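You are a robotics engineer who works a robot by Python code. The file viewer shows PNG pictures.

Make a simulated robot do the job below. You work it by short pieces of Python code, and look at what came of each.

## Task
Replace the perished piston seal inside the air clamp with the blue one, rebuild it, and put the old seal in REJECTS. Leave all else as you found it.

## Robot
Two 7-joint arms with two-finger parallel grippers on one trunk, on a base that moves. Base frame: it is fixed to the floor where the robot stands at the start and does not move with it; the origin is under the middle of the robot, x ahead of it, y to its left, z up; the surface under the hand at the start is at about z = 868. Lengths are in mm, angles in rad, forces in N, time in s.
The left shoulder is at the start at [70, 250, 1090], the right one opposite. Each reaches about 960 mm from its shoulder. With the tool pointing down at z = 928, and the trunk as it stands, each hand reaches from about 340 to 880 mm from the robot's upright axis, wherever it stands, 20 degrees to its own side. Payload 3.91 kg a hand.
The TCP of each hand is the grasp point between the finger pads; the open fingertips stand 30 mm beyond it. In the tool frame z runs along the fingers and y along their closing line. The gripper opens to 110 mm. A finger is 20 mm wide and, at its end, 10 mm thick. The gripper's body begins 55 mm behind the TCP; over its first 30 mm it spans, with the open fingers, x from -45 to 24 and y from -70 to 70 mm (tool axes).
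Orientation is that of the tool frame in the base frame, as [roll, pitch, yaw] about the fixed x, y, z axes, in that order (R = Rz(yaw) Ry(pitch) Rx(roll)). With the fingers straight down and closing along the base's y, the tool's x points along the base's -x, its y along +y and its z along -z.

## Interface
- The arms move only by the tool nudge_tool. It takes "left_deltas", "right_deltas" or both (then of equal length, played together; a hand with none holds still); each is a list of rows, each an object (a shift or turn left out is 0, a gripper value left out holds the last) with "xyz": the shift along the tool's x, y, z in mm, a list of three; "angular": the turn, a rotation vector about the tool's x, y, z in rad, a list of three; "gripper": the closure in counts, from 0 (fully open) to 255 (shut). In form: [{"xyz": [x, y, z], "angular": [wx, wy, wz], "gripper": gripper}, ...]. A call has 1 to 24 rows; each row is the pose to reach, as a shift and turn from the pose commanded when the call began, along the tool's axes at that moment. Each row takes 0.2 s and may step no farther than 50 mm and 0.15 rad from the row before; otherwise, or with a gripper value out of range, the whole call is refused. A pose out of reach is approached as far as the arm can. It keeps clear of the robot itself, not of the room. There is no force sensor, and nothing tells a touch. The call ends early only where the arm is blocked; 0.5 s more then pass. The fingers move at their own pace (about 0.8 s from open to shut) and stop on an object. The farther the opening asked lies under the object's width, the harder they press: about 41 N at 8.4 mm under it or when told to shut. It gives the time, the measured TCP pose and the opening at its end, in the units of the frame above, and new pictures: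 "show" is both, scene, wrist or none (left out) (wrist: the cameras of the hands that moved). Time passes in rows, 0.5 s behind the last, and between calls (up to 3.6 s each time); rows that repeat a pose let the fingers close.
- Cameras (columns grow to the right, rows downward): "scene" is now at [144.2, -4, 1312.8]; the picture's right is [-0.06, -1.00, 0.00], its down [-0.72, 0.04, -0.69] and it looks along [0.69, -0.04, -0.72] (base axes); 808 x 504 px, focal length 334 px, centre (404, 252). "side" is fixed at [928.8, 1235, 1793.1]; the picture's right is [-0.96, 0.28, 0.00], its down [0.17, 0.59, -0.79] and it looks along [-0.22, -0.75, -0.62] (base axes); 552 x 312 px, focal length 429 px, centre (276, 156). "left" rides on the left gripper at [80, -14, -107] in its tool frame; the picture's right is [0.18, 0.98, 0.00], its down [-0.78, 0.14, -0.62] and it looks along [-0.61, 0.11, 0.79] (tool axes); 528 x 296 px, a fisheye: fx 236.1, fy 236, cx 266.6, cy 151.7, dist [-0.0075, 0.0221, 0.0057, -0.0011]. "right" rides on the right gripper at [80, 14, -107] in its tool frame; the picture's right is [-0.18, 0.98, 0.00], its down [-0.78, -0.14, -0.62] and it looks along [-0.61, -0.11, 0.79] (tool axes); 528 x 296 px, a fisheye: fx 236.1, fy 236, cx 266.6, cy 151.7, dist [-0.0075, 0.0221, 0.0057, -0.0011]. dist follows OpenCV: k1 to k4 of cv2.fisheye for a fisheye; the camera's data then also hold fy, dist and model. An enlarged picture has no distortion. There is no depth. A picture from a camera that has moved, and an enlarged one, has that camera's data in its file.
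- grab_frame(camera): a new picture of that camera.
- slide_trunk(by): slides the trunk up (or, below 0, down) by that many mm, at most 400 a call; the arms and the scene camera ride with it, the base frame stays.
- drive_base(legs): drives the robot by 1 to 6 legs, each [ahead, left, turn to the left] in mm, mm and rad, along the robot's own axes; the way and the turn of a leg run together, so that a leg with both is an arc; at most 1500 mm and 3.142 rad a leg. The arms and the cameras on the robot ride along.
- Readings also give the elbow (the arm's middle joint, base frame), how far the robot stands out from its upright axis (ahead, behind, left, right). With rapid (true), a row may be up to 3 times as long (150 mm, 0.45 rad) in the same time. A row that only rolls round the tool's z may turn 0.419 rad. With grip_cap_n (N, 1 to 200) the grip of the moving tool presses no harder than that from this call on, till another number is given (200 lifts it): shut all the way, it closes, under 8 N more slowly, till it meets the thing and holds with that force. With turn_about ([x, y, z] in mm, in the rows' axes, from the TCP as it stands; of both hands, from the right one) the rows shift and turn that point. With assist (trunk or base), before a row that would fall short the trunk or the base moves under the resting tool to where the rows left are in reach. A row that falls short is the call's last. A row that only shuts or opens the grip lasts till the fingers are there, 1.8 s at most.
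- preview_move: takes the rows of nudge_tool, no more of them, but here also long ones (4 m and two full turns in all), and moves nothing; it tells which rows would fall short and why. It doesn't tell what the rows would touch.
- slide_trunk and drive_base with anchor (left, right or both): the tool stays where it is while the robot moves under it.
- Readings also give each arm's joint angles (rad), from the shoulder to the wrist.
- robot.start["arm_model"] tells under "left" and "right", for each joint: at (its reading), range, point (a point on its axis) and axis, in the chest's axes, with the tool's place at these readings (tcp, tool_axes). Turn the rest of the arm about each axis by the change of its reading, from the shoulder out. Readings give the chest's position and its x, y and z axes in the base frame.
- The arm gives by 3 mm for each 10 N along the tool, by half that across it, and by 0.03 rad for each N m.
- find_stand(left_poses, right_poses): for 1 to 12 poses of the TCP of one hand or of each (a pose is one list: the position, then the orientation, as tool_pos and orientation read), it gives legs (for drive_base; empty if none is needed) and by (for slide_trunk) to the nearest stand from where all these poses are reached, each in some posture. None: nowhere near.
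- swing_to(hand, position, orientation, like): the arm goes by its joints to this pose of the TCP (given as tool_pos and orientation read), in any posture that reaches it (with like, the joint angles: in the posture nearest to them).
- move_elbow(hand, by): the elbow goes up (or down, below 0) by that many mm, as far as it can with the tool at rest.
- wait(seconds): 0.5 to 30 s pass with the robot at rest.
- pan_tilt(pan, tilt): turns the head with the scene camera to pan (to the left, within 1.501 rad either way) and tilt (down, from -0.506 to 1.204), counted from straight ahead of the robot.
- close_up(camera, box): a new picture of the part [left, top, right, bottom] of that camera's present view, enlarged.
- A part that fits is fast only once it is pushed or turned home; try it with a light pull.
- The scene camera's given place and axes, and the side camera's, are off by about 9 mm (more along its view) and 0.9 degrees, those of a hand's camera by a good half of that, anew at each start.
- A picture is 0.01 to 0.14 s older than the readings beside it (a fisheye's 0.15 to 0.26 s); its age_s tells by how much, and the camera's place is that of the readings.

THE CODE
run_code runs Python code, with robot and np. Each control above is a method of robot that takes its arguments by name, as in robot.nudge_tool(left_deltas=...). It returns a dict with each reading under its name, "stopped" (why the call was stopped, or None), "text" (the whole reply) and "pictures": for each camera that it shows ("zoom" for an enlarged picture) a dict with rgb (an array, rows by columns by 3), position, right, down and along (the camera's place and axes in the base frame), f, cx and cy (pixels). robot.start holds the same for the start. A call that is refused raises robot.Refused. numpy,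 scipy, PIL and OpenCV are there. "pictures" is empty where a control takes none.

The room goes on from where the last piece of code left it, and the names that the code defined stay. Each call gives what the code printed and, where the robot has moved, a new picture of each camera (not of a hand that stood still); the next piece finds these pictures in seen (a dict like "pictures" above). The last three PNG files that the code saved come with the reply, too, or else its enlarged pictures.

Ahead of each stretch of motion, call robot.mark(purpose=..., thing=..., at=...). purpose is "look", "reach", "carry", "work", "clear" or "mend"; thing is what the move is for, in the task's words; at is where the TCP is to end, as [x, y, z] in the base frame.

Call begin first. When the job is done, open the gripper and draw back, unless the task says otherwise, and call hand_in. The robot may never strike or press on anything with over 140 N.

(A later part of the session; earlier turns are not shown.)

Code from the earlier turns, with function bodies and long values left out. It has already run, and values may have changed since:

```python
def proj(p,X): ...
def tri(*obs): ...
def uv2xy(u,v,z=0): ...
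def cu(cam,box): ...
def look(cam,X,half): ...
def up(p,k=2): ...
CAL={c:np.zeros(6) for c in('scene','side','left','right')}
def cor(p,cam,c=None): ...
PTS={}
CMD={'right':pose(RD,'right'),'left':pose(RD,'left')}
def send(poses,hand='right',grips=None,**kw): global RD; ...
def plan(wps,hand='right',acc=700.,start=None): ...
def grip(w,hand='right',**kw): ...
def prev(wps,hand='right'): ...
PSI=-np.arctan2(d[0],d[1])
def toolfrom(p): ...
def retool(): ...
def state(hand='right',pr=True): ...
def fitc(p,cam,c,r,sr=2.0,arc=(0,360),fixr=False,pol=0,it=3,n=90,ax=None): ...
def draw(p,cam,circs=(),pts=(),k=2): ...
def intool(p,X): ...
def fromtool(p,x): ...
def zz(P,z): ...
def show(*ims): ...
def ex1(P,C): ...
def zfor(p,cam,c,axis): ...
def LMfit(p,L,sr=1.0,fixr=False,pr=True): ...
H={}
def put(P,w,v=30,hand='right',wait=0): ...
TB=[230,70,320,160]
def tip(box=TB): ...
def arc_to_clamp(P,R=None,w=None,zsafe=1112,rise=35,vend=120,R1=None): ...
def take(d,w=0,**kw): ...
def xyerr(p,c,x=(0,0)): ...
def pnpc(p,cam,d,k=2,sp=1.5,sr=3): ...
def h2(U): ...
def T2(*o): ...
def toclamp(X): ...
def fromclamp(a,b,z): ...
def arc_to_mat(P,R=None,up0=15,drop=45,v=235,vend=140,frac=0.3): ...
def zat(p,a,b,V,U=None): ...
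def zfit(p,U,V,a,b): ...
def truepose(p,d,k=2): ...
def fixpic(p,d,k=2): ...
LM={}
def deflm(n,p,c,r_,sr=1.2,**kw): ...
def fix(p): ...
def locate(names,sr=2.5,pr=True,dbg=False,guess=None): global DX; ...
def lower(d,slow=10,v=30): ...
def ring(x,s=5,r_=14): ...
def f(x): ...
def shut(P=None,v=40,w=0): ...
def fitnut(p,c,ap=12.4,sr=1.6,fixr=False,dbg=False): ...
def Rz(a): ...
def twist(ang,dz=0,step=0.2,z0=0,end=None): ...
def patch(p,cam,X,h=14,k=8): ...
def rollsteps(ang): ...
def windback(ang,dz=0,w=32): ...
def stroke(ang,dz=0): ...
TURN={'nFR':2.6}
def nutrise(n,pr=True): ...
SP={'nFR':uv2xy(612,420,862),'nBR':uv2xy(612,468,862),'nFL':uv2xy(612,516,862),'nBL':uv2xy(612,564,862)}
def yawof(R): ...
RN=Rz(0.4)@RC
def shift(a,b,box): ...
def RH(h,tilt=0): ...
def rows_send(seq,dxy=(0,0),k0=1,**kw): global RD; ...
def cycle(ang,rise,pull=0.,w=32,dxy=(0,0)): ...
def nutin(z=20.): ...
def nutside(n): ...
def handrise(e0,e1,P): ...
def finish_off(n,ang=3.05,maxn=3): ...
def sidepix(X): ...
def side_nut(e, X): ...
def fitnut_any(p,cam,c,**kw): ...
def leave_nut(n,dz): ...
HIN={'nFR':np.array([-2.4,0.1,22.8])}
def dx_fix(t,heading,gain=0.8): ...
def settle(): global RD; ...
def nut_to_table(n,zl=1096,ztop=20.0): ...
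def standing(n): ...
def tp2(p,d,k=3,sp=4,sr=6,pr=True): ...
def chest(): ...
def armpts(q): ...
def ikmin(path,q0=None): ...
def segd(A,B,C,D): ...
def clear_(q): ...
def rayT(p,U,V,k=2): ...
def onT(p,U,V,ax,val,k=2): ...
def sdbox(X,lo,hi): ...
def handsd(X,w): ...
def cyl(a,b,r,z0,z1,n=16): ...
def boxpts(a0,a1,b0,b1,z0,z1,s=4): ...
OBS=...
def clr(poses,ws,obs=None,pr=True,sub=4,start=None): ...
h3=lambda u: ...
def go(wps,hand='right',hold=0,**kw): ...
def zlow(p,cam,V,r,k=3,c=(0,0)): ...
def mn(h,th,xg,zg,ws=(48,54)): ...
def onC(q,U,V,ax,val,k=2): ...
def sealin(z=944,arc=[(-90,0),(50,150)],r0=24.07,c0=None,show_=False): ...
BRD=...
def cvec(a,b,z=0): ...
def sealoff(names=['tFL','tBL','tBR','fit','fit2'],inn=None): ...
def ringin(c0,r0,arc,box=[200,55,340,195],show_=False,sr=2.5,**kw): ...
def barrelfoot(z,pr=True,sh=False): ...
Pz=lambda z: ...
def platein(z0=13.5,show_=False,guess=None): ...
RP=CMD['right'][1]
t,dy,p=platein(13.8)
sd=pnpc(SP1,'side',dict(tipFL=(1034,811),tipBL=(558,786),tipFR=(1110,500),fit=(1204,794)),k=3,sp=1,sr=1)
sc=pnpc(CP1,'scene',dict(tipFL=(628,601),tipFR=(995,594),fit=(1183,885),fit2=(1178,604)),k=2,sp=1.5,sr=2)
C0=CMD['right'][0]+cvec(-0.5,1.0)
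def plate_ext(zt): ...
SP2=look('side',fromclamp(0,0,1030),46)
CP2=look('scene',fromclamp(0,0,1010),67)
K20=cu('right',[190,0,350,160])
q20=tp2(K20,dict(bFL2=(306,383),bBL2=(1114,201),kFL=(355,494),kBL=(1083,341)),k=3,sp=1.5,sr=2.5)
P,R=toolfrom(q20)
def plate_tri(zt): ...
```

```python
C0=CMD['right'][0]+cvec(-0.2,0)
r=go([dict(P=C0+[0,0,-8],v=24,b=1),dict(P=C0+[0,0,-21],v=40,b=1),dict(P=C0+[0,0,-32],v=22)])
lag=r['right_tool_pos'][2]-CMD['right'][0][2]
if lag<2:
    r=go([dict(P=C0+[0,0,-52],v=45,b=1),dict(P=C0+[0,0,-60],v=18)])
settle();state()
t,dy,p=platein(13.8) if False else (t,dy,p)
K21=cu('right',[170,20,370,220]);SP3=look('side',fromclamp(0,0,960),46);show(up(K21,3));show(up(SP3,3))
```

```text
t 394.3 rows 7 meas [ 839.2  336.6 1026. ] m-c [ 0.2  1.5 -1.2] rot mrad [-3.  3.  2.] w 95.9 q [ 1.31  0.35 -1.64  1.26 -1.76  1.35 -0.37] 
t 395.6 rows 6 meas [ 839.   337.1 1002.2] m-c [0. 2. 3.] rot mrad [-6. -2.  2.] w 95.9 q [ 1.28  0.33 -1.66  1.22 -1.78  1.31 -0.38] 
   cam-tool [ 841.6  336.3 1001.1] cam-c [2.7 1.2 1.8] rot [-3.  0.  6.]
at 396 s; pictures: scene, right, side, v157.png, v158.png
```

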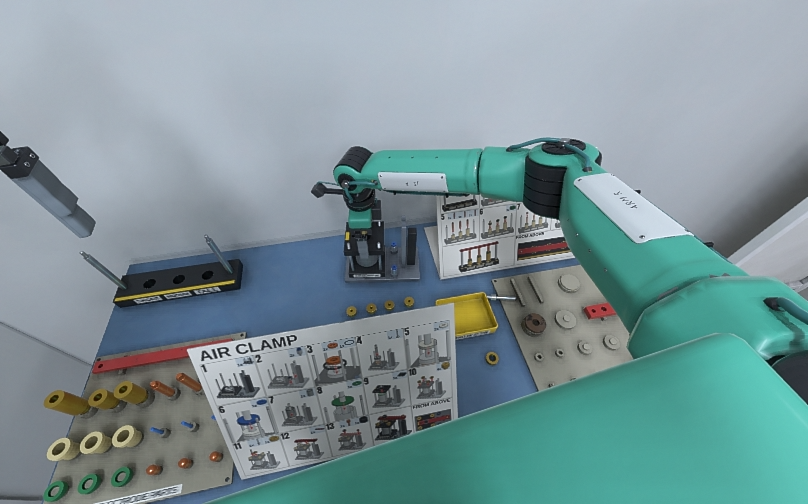

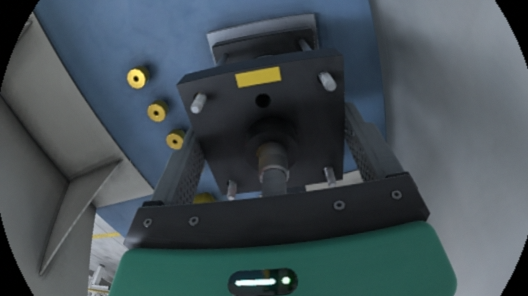

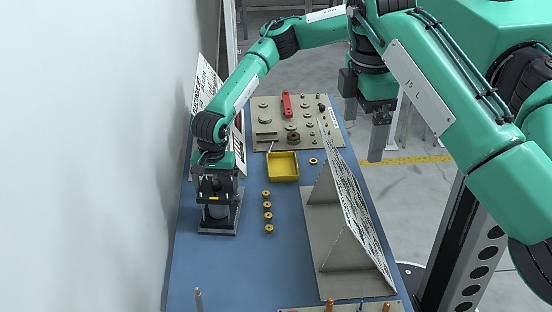

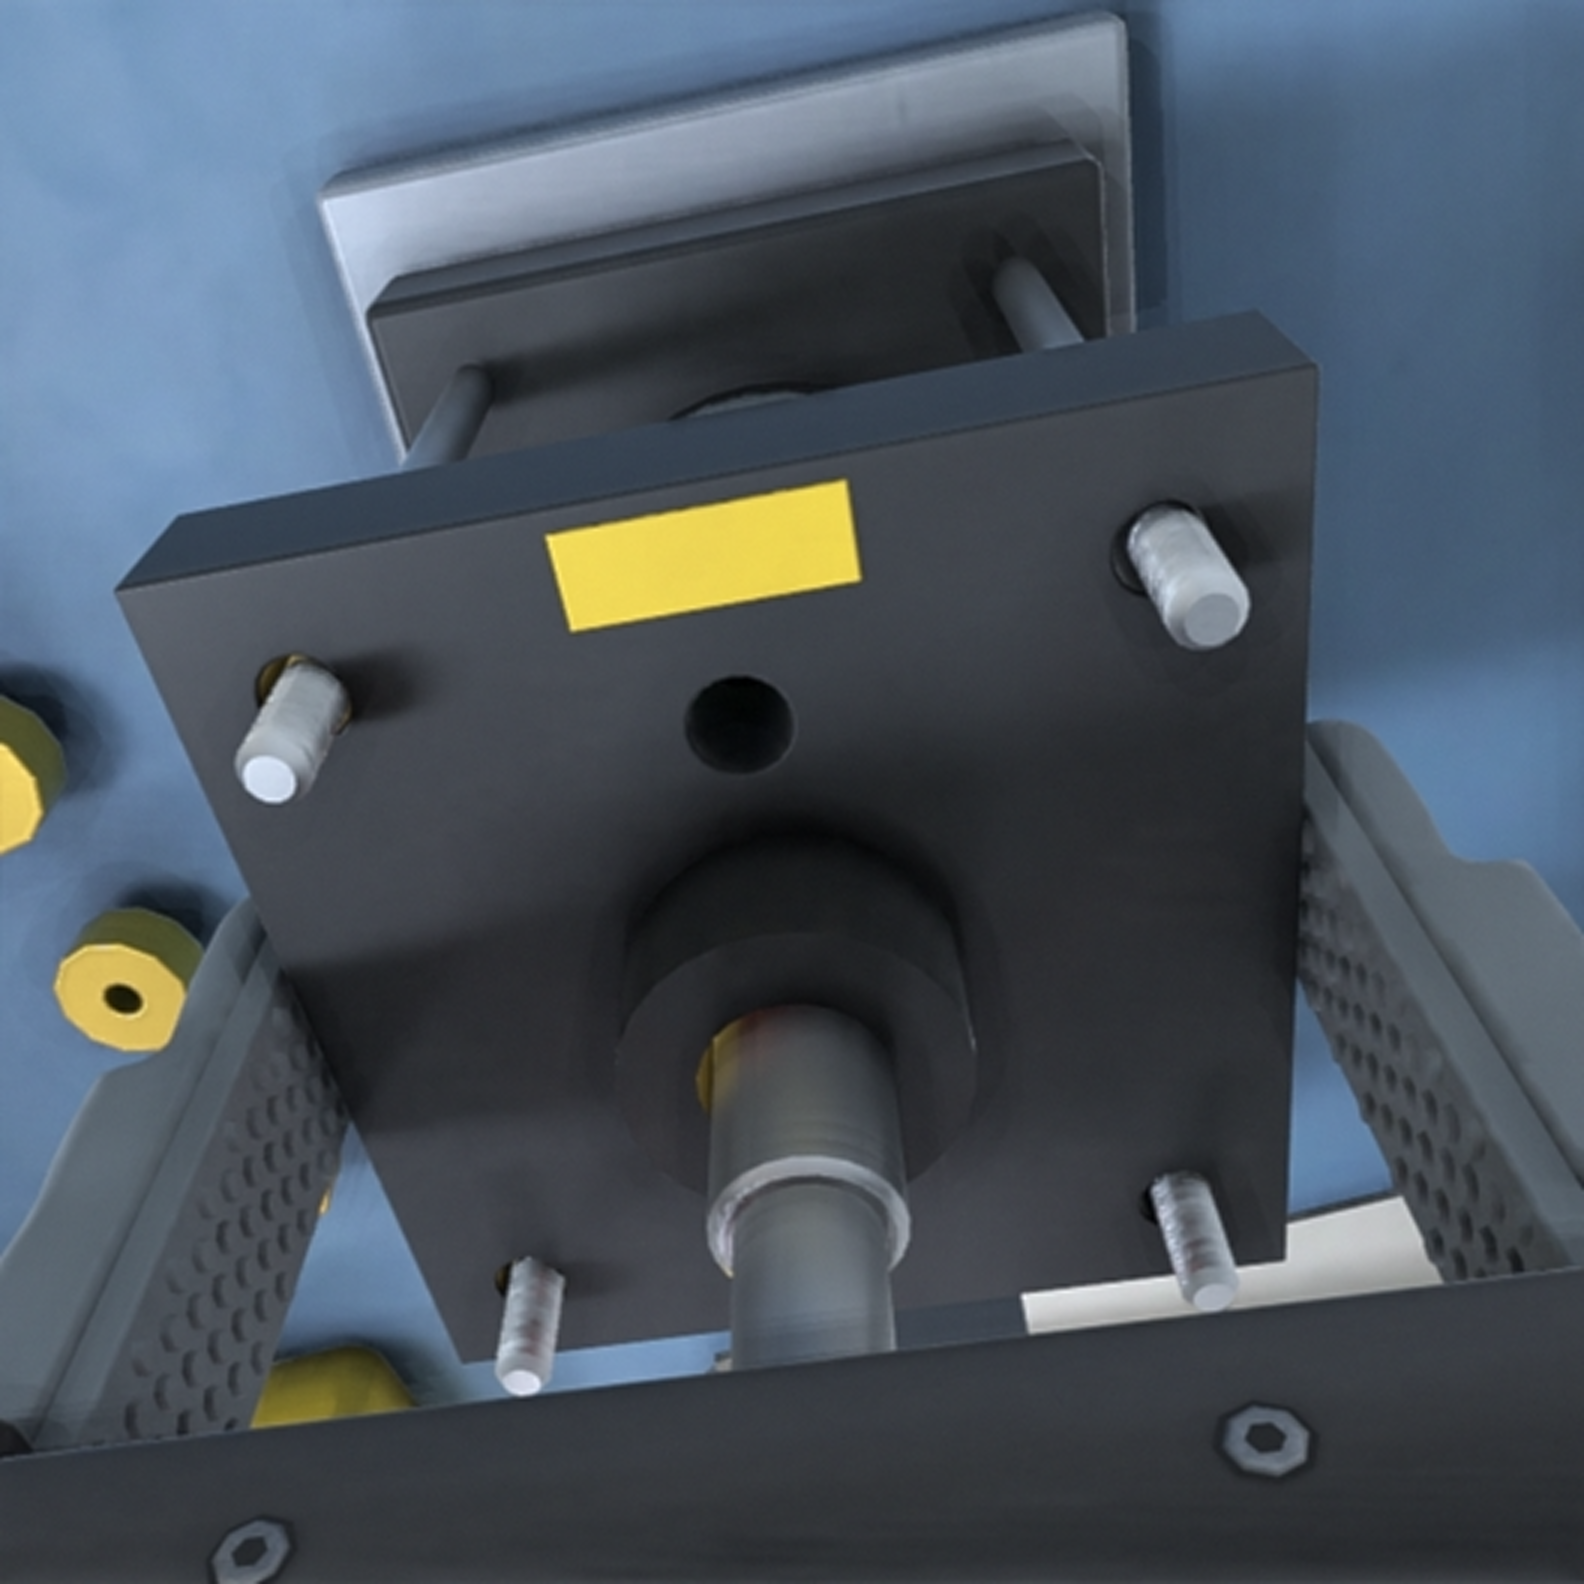

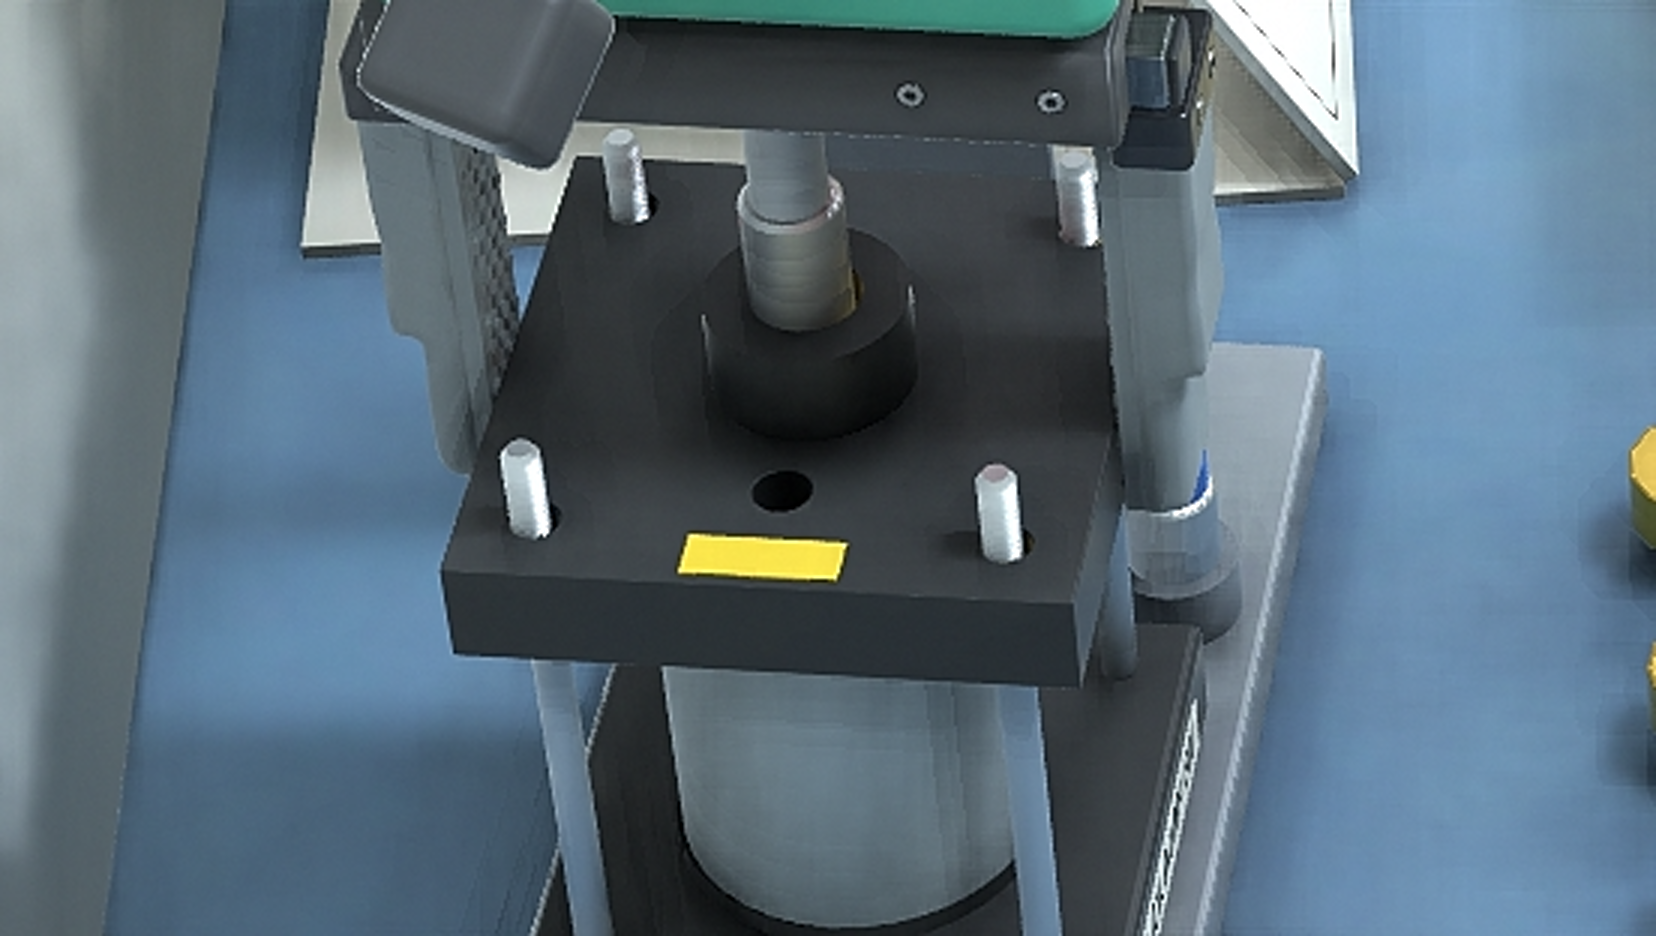

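```python
C0=CMD['right'][0]+cvec(0.6,0)
r=send([(np.r_[C0[:2],1003.8],RP),(np.r_[C0[:2],1003.8],RP),(np.r_[C0[:2],1001.6],RP)]);settle()
P,R=locate(['tFL','tBL','tFR','tBR']);print('plate',toclamp(P+R@t),'yaw',(yawof(R)+dy-np.pi/2-PSI)*1000)
K22=cu('right',[170,20,370,220]);show(up(K22,2))
```

```text
t 397.2 rows 3 meas [ 840.4  337.3 1002.7] m-c [0.9 2.4 1.1] rot mrad [-4. -0.  2.] w 95.9 q [ 1.28  0.33 -1.65  1.22 -1.78  1.32 -0.39] 
   true [ 840.7   336.28 1002.4 ] true-cmd [1.17 1.43 0.8 ] rot [-1.7  1.7  4. ] {'tFL': 1.0, 'tBL': 0.84, 'tFR': 0.94, 'tBR': 0.58} res [ 0.01 -0.05 -0.    0.1  -0.03  0.01  0.02 -0.05]
plate [  0.59   0.45 988.5 ] yaw 1.4490289760338837
at 398 s; pictures: scene, side, v159.png
```

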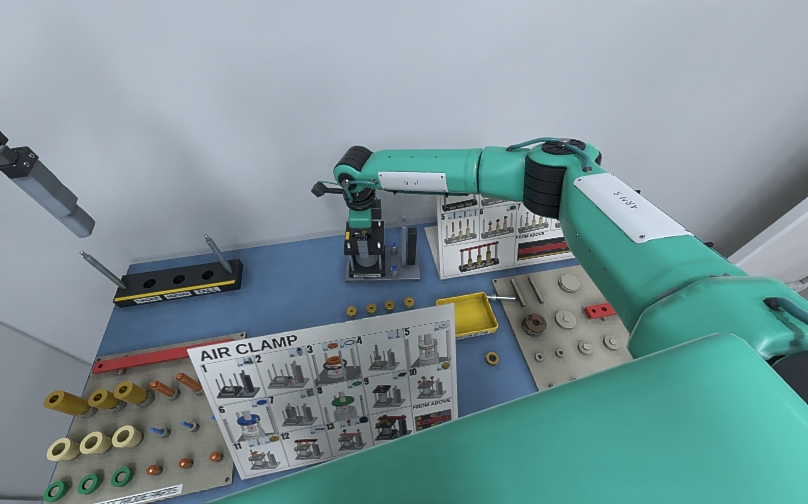

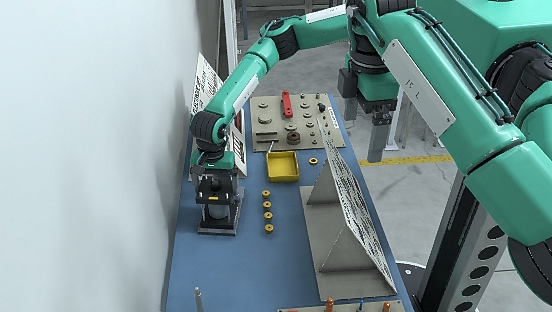

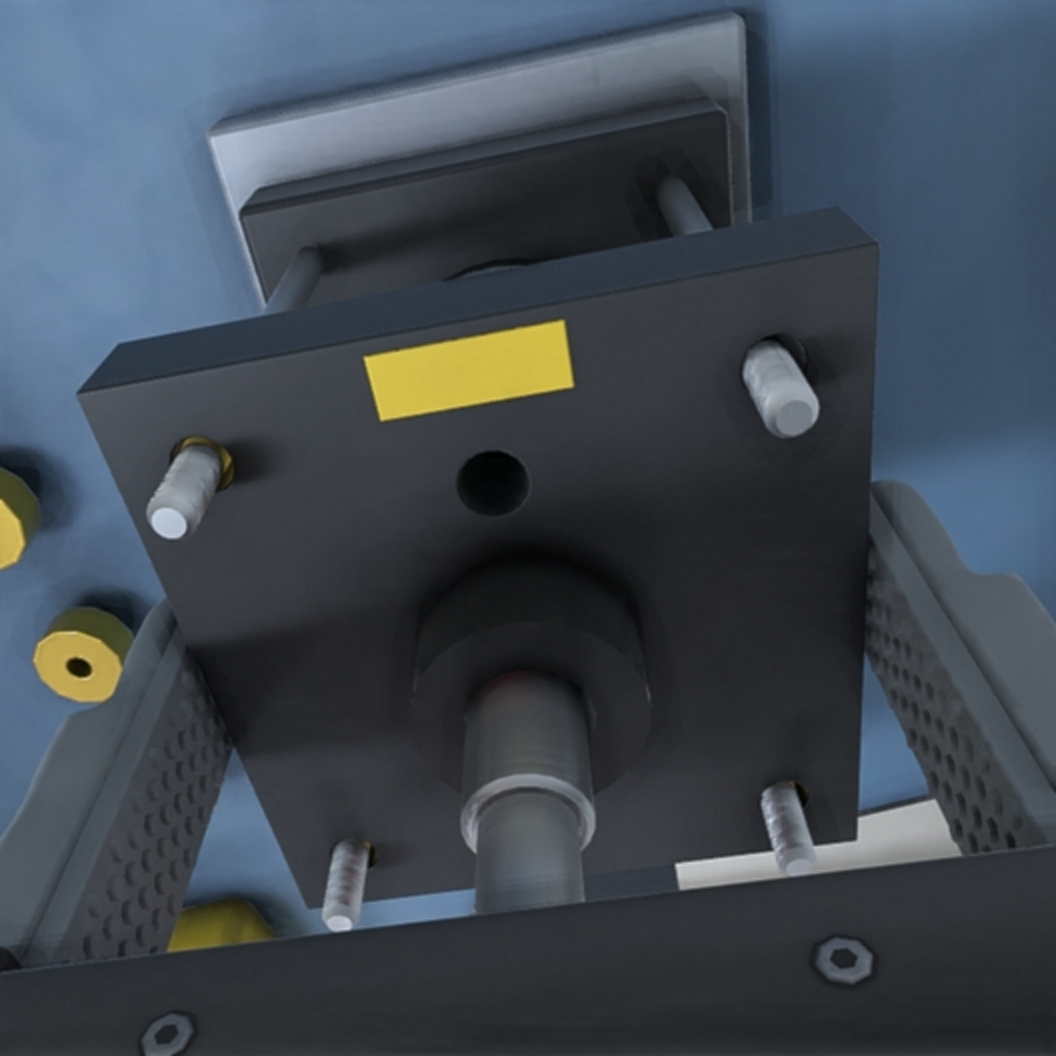

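```python
C0=CMD['right'][0]+cvec(-0.55,-0.45)
r=send([(np.r_[C0[:2],1003.4],RP),(np.r_[C0[:2],1001.2],RP),(np.r_[C0[:2],1001.2],RP)],'right',[None,None,0])
K23=cu('right',[170,20,370,220]);P,R=locate(['tFL','tBL','tFR','tBR']);deflm('gph',fix(K23),LM['gph'][0],4.6,sr=1.5);print(toclamp(LM['gph'][0]))
show(up(K23,2))
print(HIN,SP,TURN)
```

```text
t 398.6 rows 3 meas [ 839.2  335.  1000.7] m-c [ 0.3  0.4 -0.5] rot mrad [-3.  3.  3.] w 109.9 q [ 1.28  0.33 -1.65  1.22 -1.78  1.31 -0.39] 
   true [ 840.34  335.92 1002.19] true-cmd [1.49 1.29 0.99] rot [-1.7  3.   3.6] {'tFL': 1.0, 'tBL': 0.86, 'tFR': 0.99, 'tBR': 0.58} res [-0.01 -0.03  0.    0.09 -0.07 -0.02  0.08 -0.04]
gph [850.07 361.35 989.1 ] 4.54 1.0 [ 0.71 -0.11  0.  ]
[  0.59  27.03 989.1 ]
{'nFR': array([-2.4,  0.1, 22.8]), 'nBR': array([ 0.04,  0.05, 20.26]), 'nFL': array([-0.44,  0.09, 20.  ]), 'nBL': array([-0.65, -0.34, 20.  ])} {'nFR': array([685.54, 284.57, 862.  ]), 'nBR': array([695.45, 331.53, 862.  ]), 'nFL': array([705.36, 378.5 , 862.  ]), 'nBL': array([715.28, 425.46, 862.  ])} {'nFR': 30.85, 'nBR': 27.220000000000002, 'nFL': 27.333, 'nBL': 27.830000000000005}
at 399 s; pictures: scene, right, side, v160.png
```

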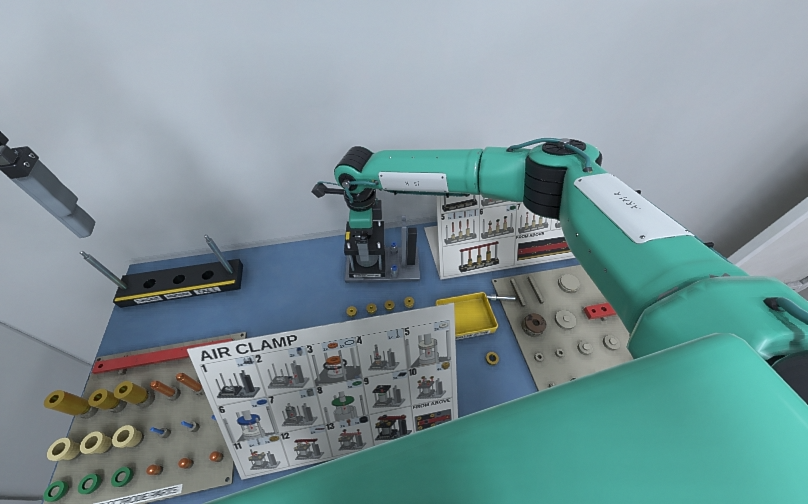

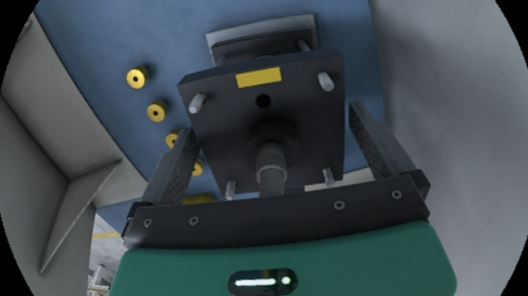

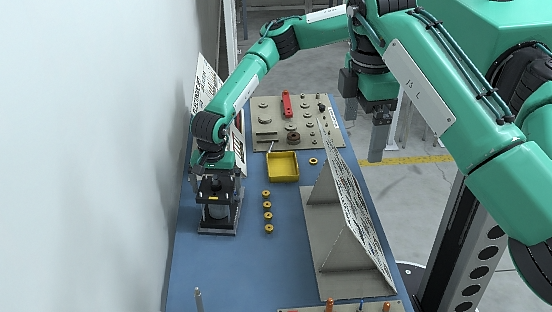

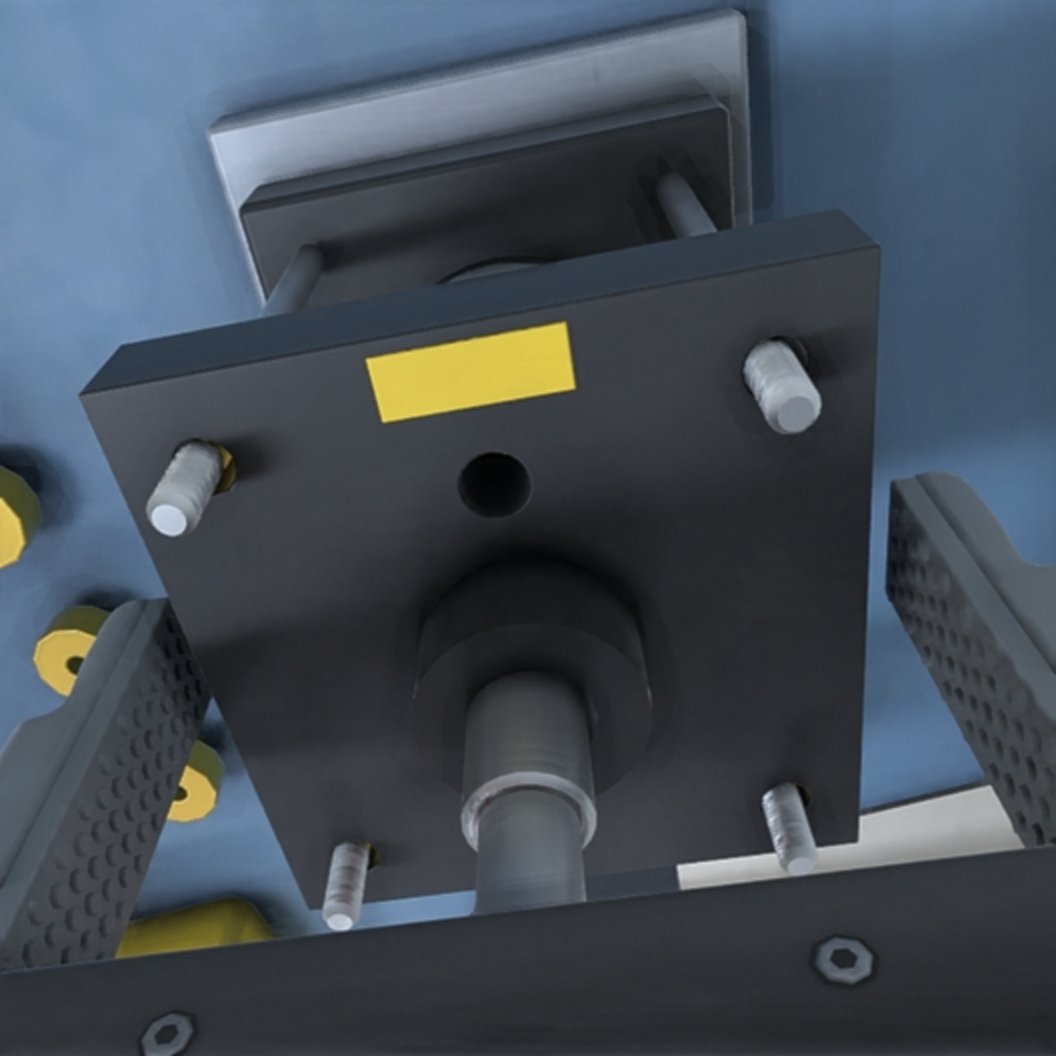

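```python
OBS['plate']=boxpts(-48,48,-48,48,972,989)
def to_nut(n,first=False,upz=1100):
    A=CMD['right'][0];Hn=H[n][0]+RN@np.array([HIN[n][0]+0.3,HIN[n][1],HIN[n][2]-20]);E=Hn+[0,0,17]
    robot.mark(purpose='reach',thing='nut',at=[float(x) for x in Hn])
    dd=(E-A)[:2];L=np.linalg.norm(dd)
    WP=[dict(P=np.r_[A[:2],upz],b=20,v=200),dict(P=np.r_[E[:2],upz-8],R=RN,b=45,w=36),dict(P=E,v=210)]
    return WP
WP=to_nut('nFL',upz=1102);pp,gs=plan(WP);print(len(pp),gs);clr(pp[:5],110,{**OBS,**BRD},start=CMD['right']);clr(pp[3:],36,{**OBS,**BRD});clr(pp[3:9],75,{**OBS,**BRD});prev(WP)
```

```text
11 [None, None, None, 172, 172, 172, 172, 172, 172, 172, 172]
{'rod': (6.5, 'body', 0), 'fork': (57.3, 'box', 0), 'tFL': (29.6, 'fing', 0), 'tBL': (29.6, 'fing', 0), 'tFR': (26.9, 'fing', 0), 'tBR': (26.1, 'fing', 0), 'plate': (6.7, 'tip', 0), 'elb': (143.3, 'box', 0), 'airb': (123.9, 'fing', 4), 'wall': (73.1, 'block', 0)}
{'rod': (17.5, 'tip', 0), 'fork': (85.5, 'tip', 0), 'tFL': (54.1, 'body', 6), 'tBL': (84.7, 'tip', 0), 'tFR': (45.8, 'body', 7), 'tBR': (82.6, 'tip', 0), 'plate': (30.0, 'body', 6), 'elb': (157.4, 'wrist', 0), 'airb': (79.4, 'body', 4), 'wall': (126.1, 'body', 0)}
{'rod': (16.1, 'tip', 1), 'fork': (87.4, 'tip', 0), 'tFL': (57.0, 'body', 5), 'tBL': (75.4, 'tip', 0), 'tFR': (49.1, 'body', 5), 'tBR': (75.0, 'tip', 0), 'plate': (38.1, 'fing', 5), 'elb': (157.4, 'wrist', 0), 'airb': (79.4, 'body', 4), 'wall': (126.1, 'body', 0)}
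11 every row is in reach
at 399 s; pictures: scene, side
```

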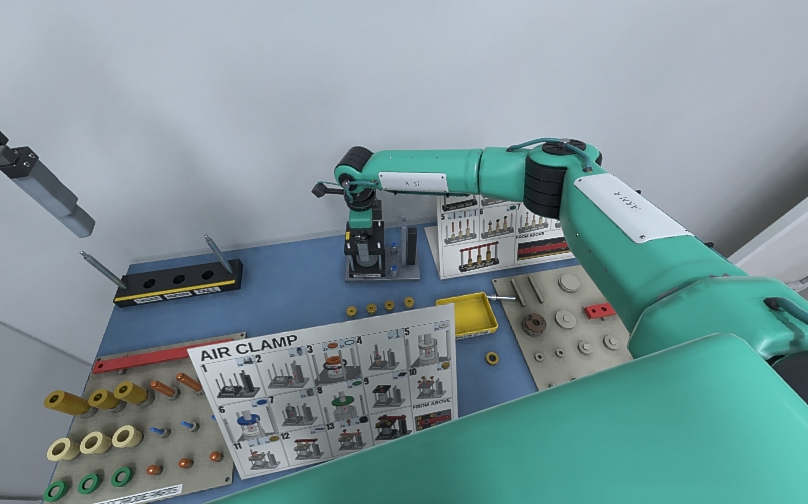

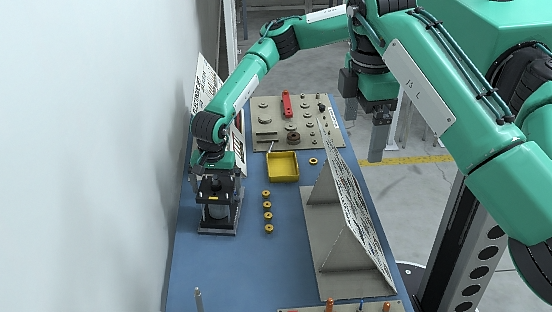

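```python
r=go(WP);settle()
def nutpos(z,ap0=12.07,sh=False,box=None):
    p=cu('right',box or TB);c,ap,ph,q=fitnut(p,fromtool(p,[0,0,z]),sr=3.0);o=cor(p,'right')['position'];X=o+(c-o)*ap0/ap
    t0=intool(p,c);t=intool(p,X);P,R=toolfrom(p);print('   nut in tool',t0.round(2),'by size',t.round(2),'ap',round(ap,2),'phase',round(np.degrees(ph),1),'rel tool',round(np.degrees((ph-yawof(R))%(np.pi/6)),1),'q',round(q,2))
    if sh: show(draw(p,'right',[(c,ap)],k=2))
    return t0,t,ph,p
t0,t,ph,p=nutpos(37,sh=True)
```

```text
t 401.1 rows 11 meas [703.8 377.2 914.5] m-c [-1.4  1.3 -1.4] rot mrad [-1.  2. -2.] w 35.6 q [ 1.15  0.39 -1.79  1.54 -1.98  1.2  -0.44] 
   nut in tool [-1.81 -0.35 37.  ] by size [-1.22 -0.26 36.  ] ap 12.15 phase 8.9 rel tool 7.0 q 1.0
at 402 s; pictures: scene, right, side, v161.png
```

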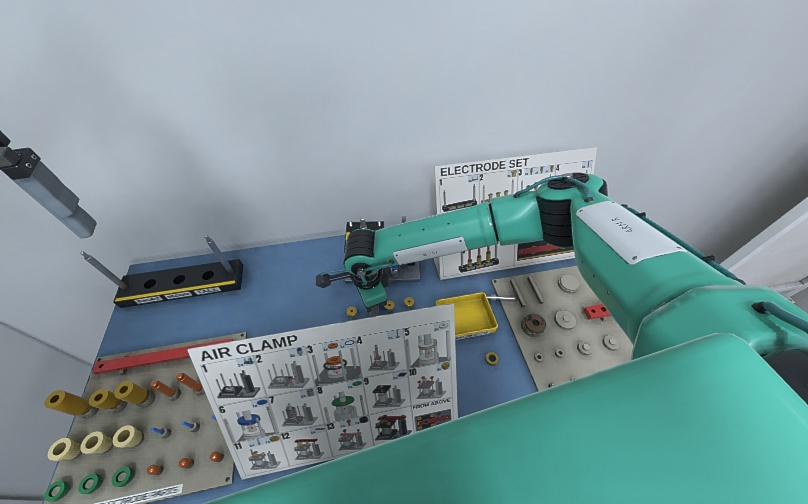

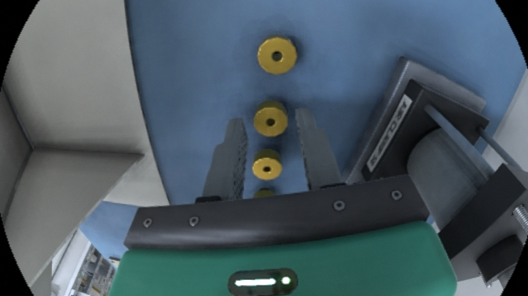

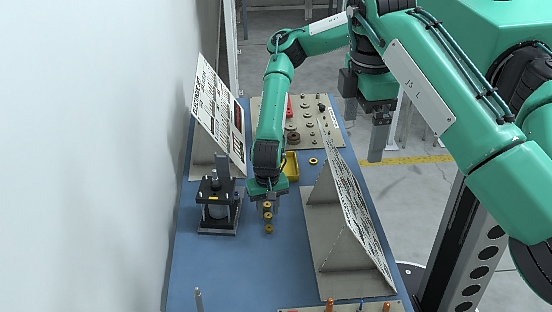

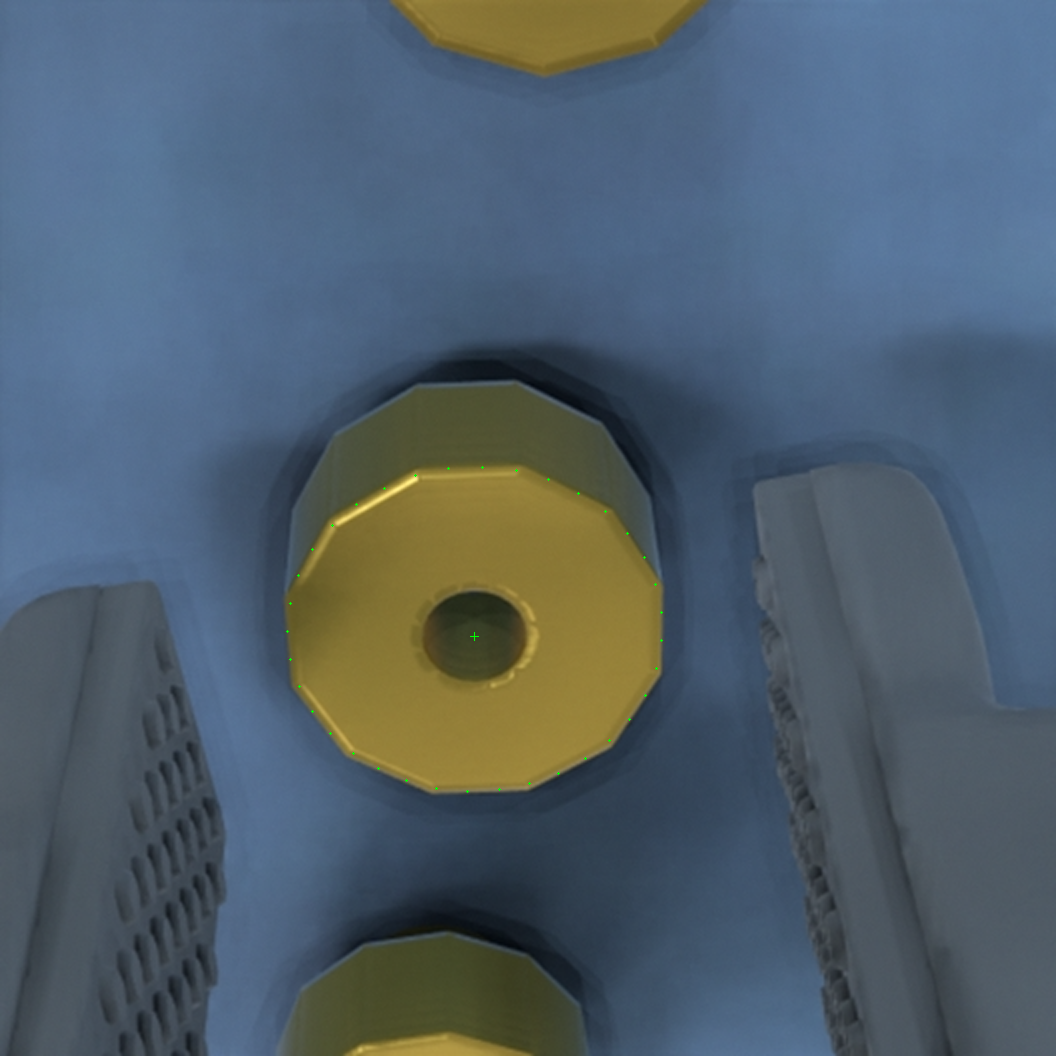

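```python
NIN=np.array([-0.3,0,19.5])
def grab_nut(t,p):
    P,R=toolfrom(p);d=R@(t-NIN)
    go([dict(P=CMD['right'][0]+d,v=60)]);settle()
    t0,t,ph,p=nutpos(NIN[2]);P,R=toolfrom(p);d=R@(t-NIN);print('   rest',d.round(2))
    if abs(t[0]-NIN[0])>0.45 or abs(t[1])>0.9 or abs(d[2])>1.2: r=take(d*0.9)
    else: r=grip(0)
    t0,t,ph,p=nutpos(NIN[2]);return t,p
t,p=grab_nut(t,p);show(up(p,2))
```

```text
t 402.6 rows 2 meas [704.3 375.  899.5] m-c [-0.6  0.1  0.1] rot mrad [-1.  1. -2.] w 35.6 q [ 1.13  0.38 -1.79  1.51 -1.99  1.18 -0.45] 
   nut in tool [-0.09 -0.51 19.5 ] by size [-0.83 -0.62 20.63] ap 11.97 phase 8.9 rel tool 7.0 q 1.0
   rest [-0.61 -0.55 -1.13]
t 403.8 rows 2 meas [702.7 375.3 898.4] m-c [-1.7  0.9  0. ] rot mrad [-1.  2. -2.] w 23.4 q [ 1.13  0.38 -1.79  1.51 -2.    1.18 -0.45] 
   nut in tool [-0.38 -0.01 19.5 ] by size [-0.61 -0.05 19.85] ap 12.04 phase 9.0 rel tool 7.1 q 0.91
at 404 s; pictures: scene, right, side, v162.png
```

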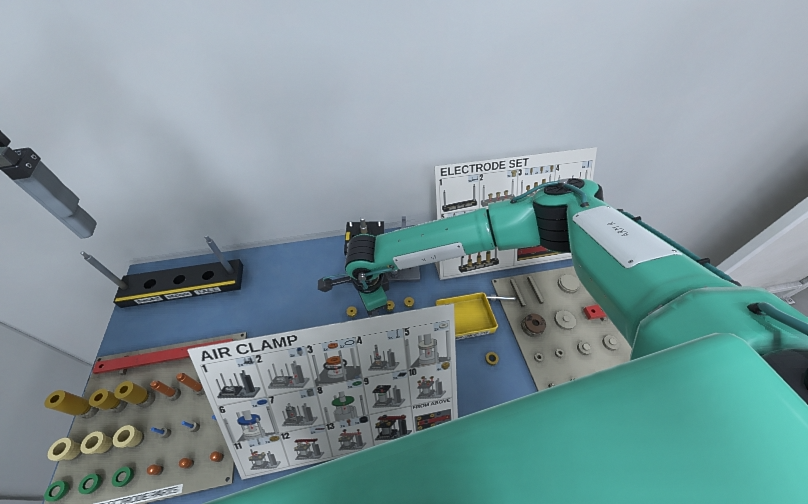

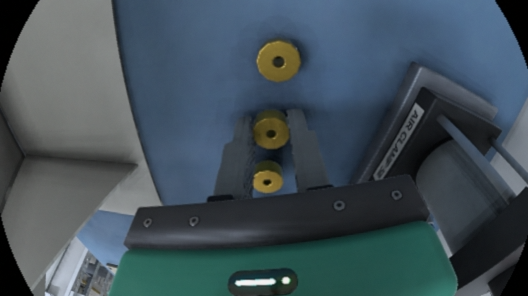

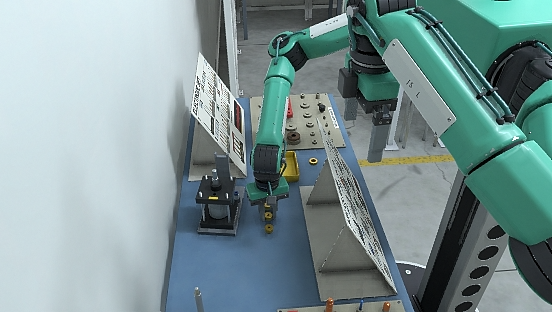

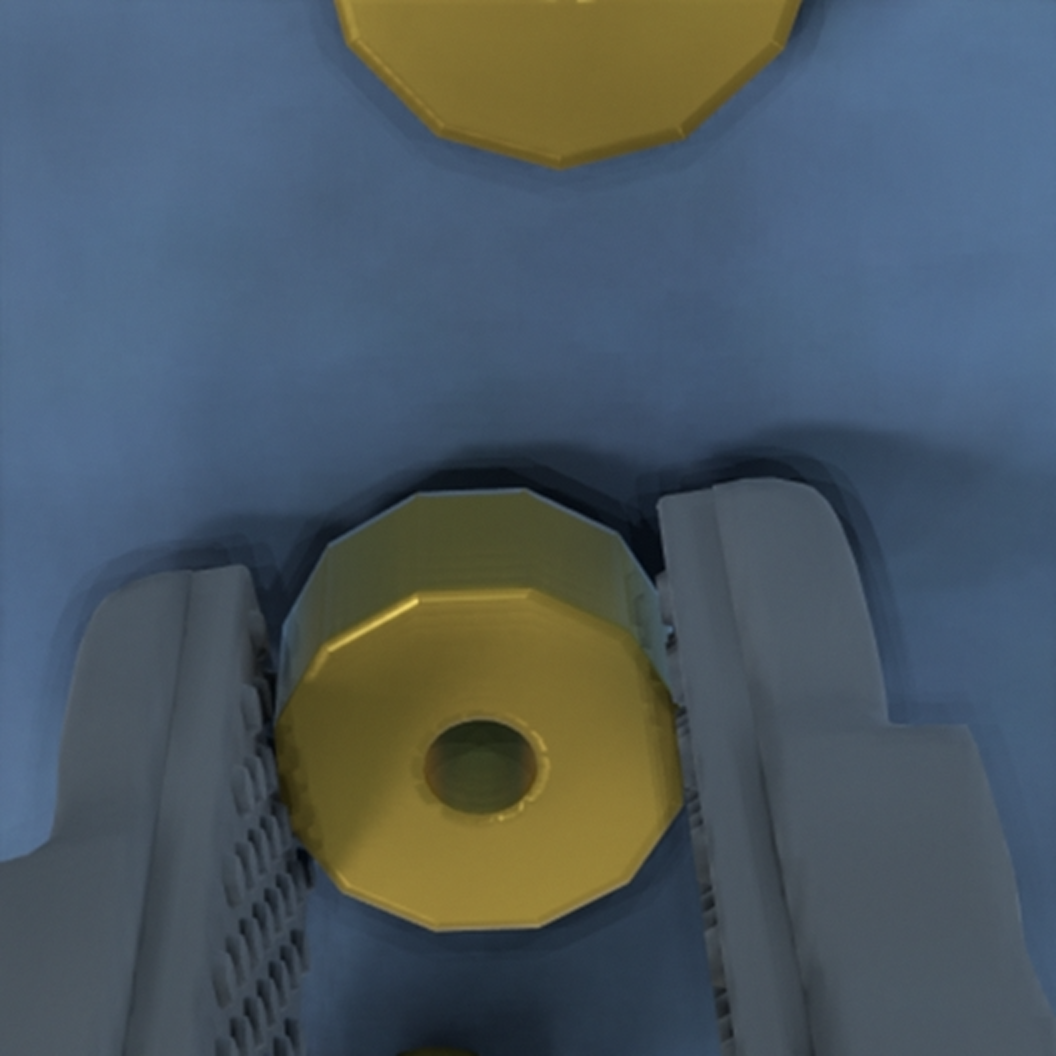

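```python
BRD['airs']=np.array([uv2xy(u,v,z) for v in (430,620) for z in np.arange(865,1100,10.) for u in np.linspace(315+157*(z-865)/256,516-44*(z-865)/256,8)])
def carry_nut(n,t,h0,gap=5,zt=1066):
    A=CMD['right'][0];h1=yawof(CMD['right'][1]);Rn=RH(h0);tipc=PTS['tip'+n[1:]]
    E=tipc+[0,0,20.3+gap]-Rn@t-np.array([0.3,0.5,0.3])
    hh=lambda f:RH(h1+(h0-h1)*f)
    return [dict(P=A+[0,0,14],v=80,b=4),dict(P=np.r_[A[:2],1030],R=hh(0.3),b=40),dict(P=np.r_[A[:2]+(E[:2]-A[:2])*0.4,zt],R=hh(0.55),b=40),dict(P=np.r_[E[:2],zt],R=hh(0.96),b=10),dict(P=E,R=Rn,v=110)]
NT=t
WP=carry_nut('nFL',NT,3.6);pp,gs=plan(WP);print(len(pp));clr(pp,24,{**OBS,**BRD},start=CMD['right']);prev(WP)
for P,R in pp: print(toclamp(P+R@NT-[0,0,20.3]).round(0),end='')
qs=ikmin(pp);print(qs[-1],clear_(qs[-1]))
clr([(WP[-1]['P']-[0,0,19],RH(h)) for h in np.arange(3.6,-2.2,-0.1)],33,{**OBS,**BRD});
```

```text
17
{'rod': (16.6, 'fing', 15), 'fork': (94.9, 'box', 2), 'tFL': (17.3, 'tip', 16), 'tBL': (49.0, 'tip', 16), 'tFR': (45.2, 'body', 0), 'tBR': (77.4, 'tip', 16), 'plate': (28.9, 'tip', 16), 'elb': (169.4, 'wrist', 0), 'airb': (66.2, 'cam', 5), 'wall': (121.4, 'body', 16), 'airs': (74.5, 'cam', 4)}
17 every row is in reach
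[-140.  -14.  869.][-140.  -14.  889.][-140.  -14.  916.][-140.  -14.  943.][-140.  -13.  970.][-135.  -11.  991.][-125.   -7. 1002.][-114.   -1. 1012.][-103.    4. 1021.][ -92.    9. 1026.][ -81.   14. 1026.][ -71.   19. 1026.][ -60.   24. 1026.][ -50.   29. 1026.][ -40.   34. 1026.][ -36.   35. 1016.][ -36.   35. 1008.][ 1.41  0.29 -1.76  1.32 -1.67  1.3  -2.65] {'elbow': array([ 559.,  225., 1338.]), 'wrist': array([ 722.,  543., 1238.]), 'air': np.float64(235.0), 'el': np.float64(250.0)}
{'rod': (8.1, 'fing', 4), 'fork': (81.2, 'body', 35), 'tFL': (12.4, 'tip', 47), 'tBL': (40.4, 'fing', 52), 'tFR': (39.0, 'tip', 5), 'tBR': (67.1, 'fing', 36), 'plate': (9.9, 'tip', 0), 'elb': (131.4, 'cam', 49), 'airb': (138.4, 'cam', 5), 'wall': (62.4, 'cam', 37), 'airs': (151.4, 'cam', 8)}
at 404 s; pictures: scene, side
```

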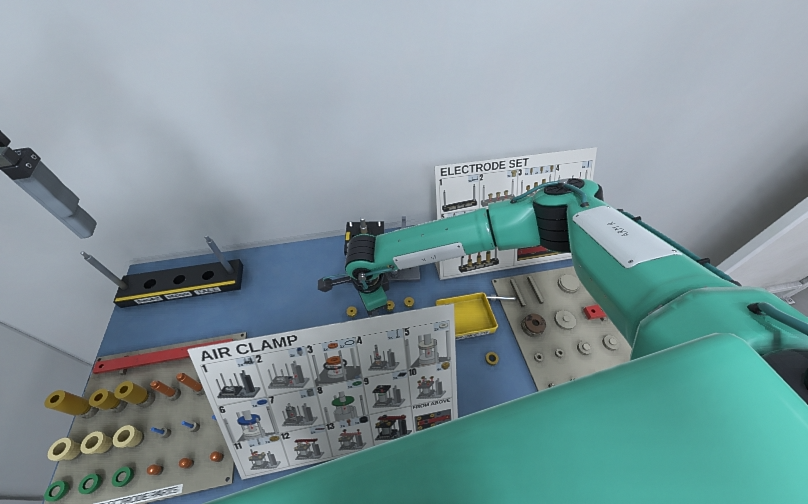

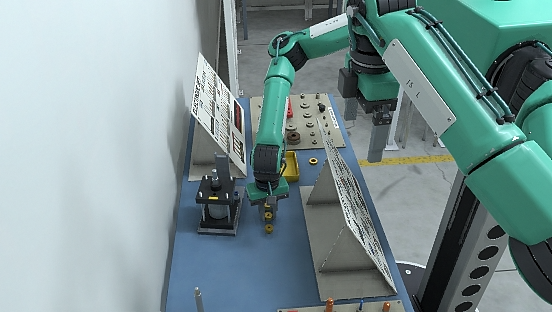

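```python
WP=carry_nut('nFL',NT,3.76)
robot.mark(purpose='carry',thing='nut',at=[float(x) for x in PTS['tipFL']+[0,0,30]])
r=go(WP);settle()
P,R=locate(['tBL','tFR','tBR','gph'],dbg=False);t0,t,ph,p=nutpos(19.85)
print(toclamp(P+R@t0)-[-36,36,0])
K24=cu('right',[130,10,390,270]);show(draw(fix(K24),'right',[LM['gph']],[PTS[n] for n in ['tipFL','tipBL','tipFR','tipBR']],k=3))
a=look('side',PTS['tipFL'],46);show(up(a,3))
```

```text
t 407.9 rows 18 meas [ 817.9  383.4 1046.4] m-c [-0.4  1.4 -1.5] rot mrad [-4.  2. -2.] w 23.4 q [ 1.42  0.29 -1.78  1.34 -1.66  1.3  -2.79] 
   true [ 816.83  382.96 1049.95] true-cmd [-1.48  0.94  2.01] rot [-3.8  3.6  0.1] {'tBL': 0.56, 'tFR': 0.89, 'tBR': 0.46, 'gph': 0.53} res [ 0.21  0.12 -0.   -0.03 -0.2  -0.08]
   nut in tool [-0.58 -0.07 19.85] by size [-0.61 -0.08 19.9 ] ap 12.07 phase 12.1 rel tool 6.8 q 0.89
[  -1.85   -0.37 1030.1 ]
at 408 s; pictures: scene, right, side, v163.png, v164.png
```

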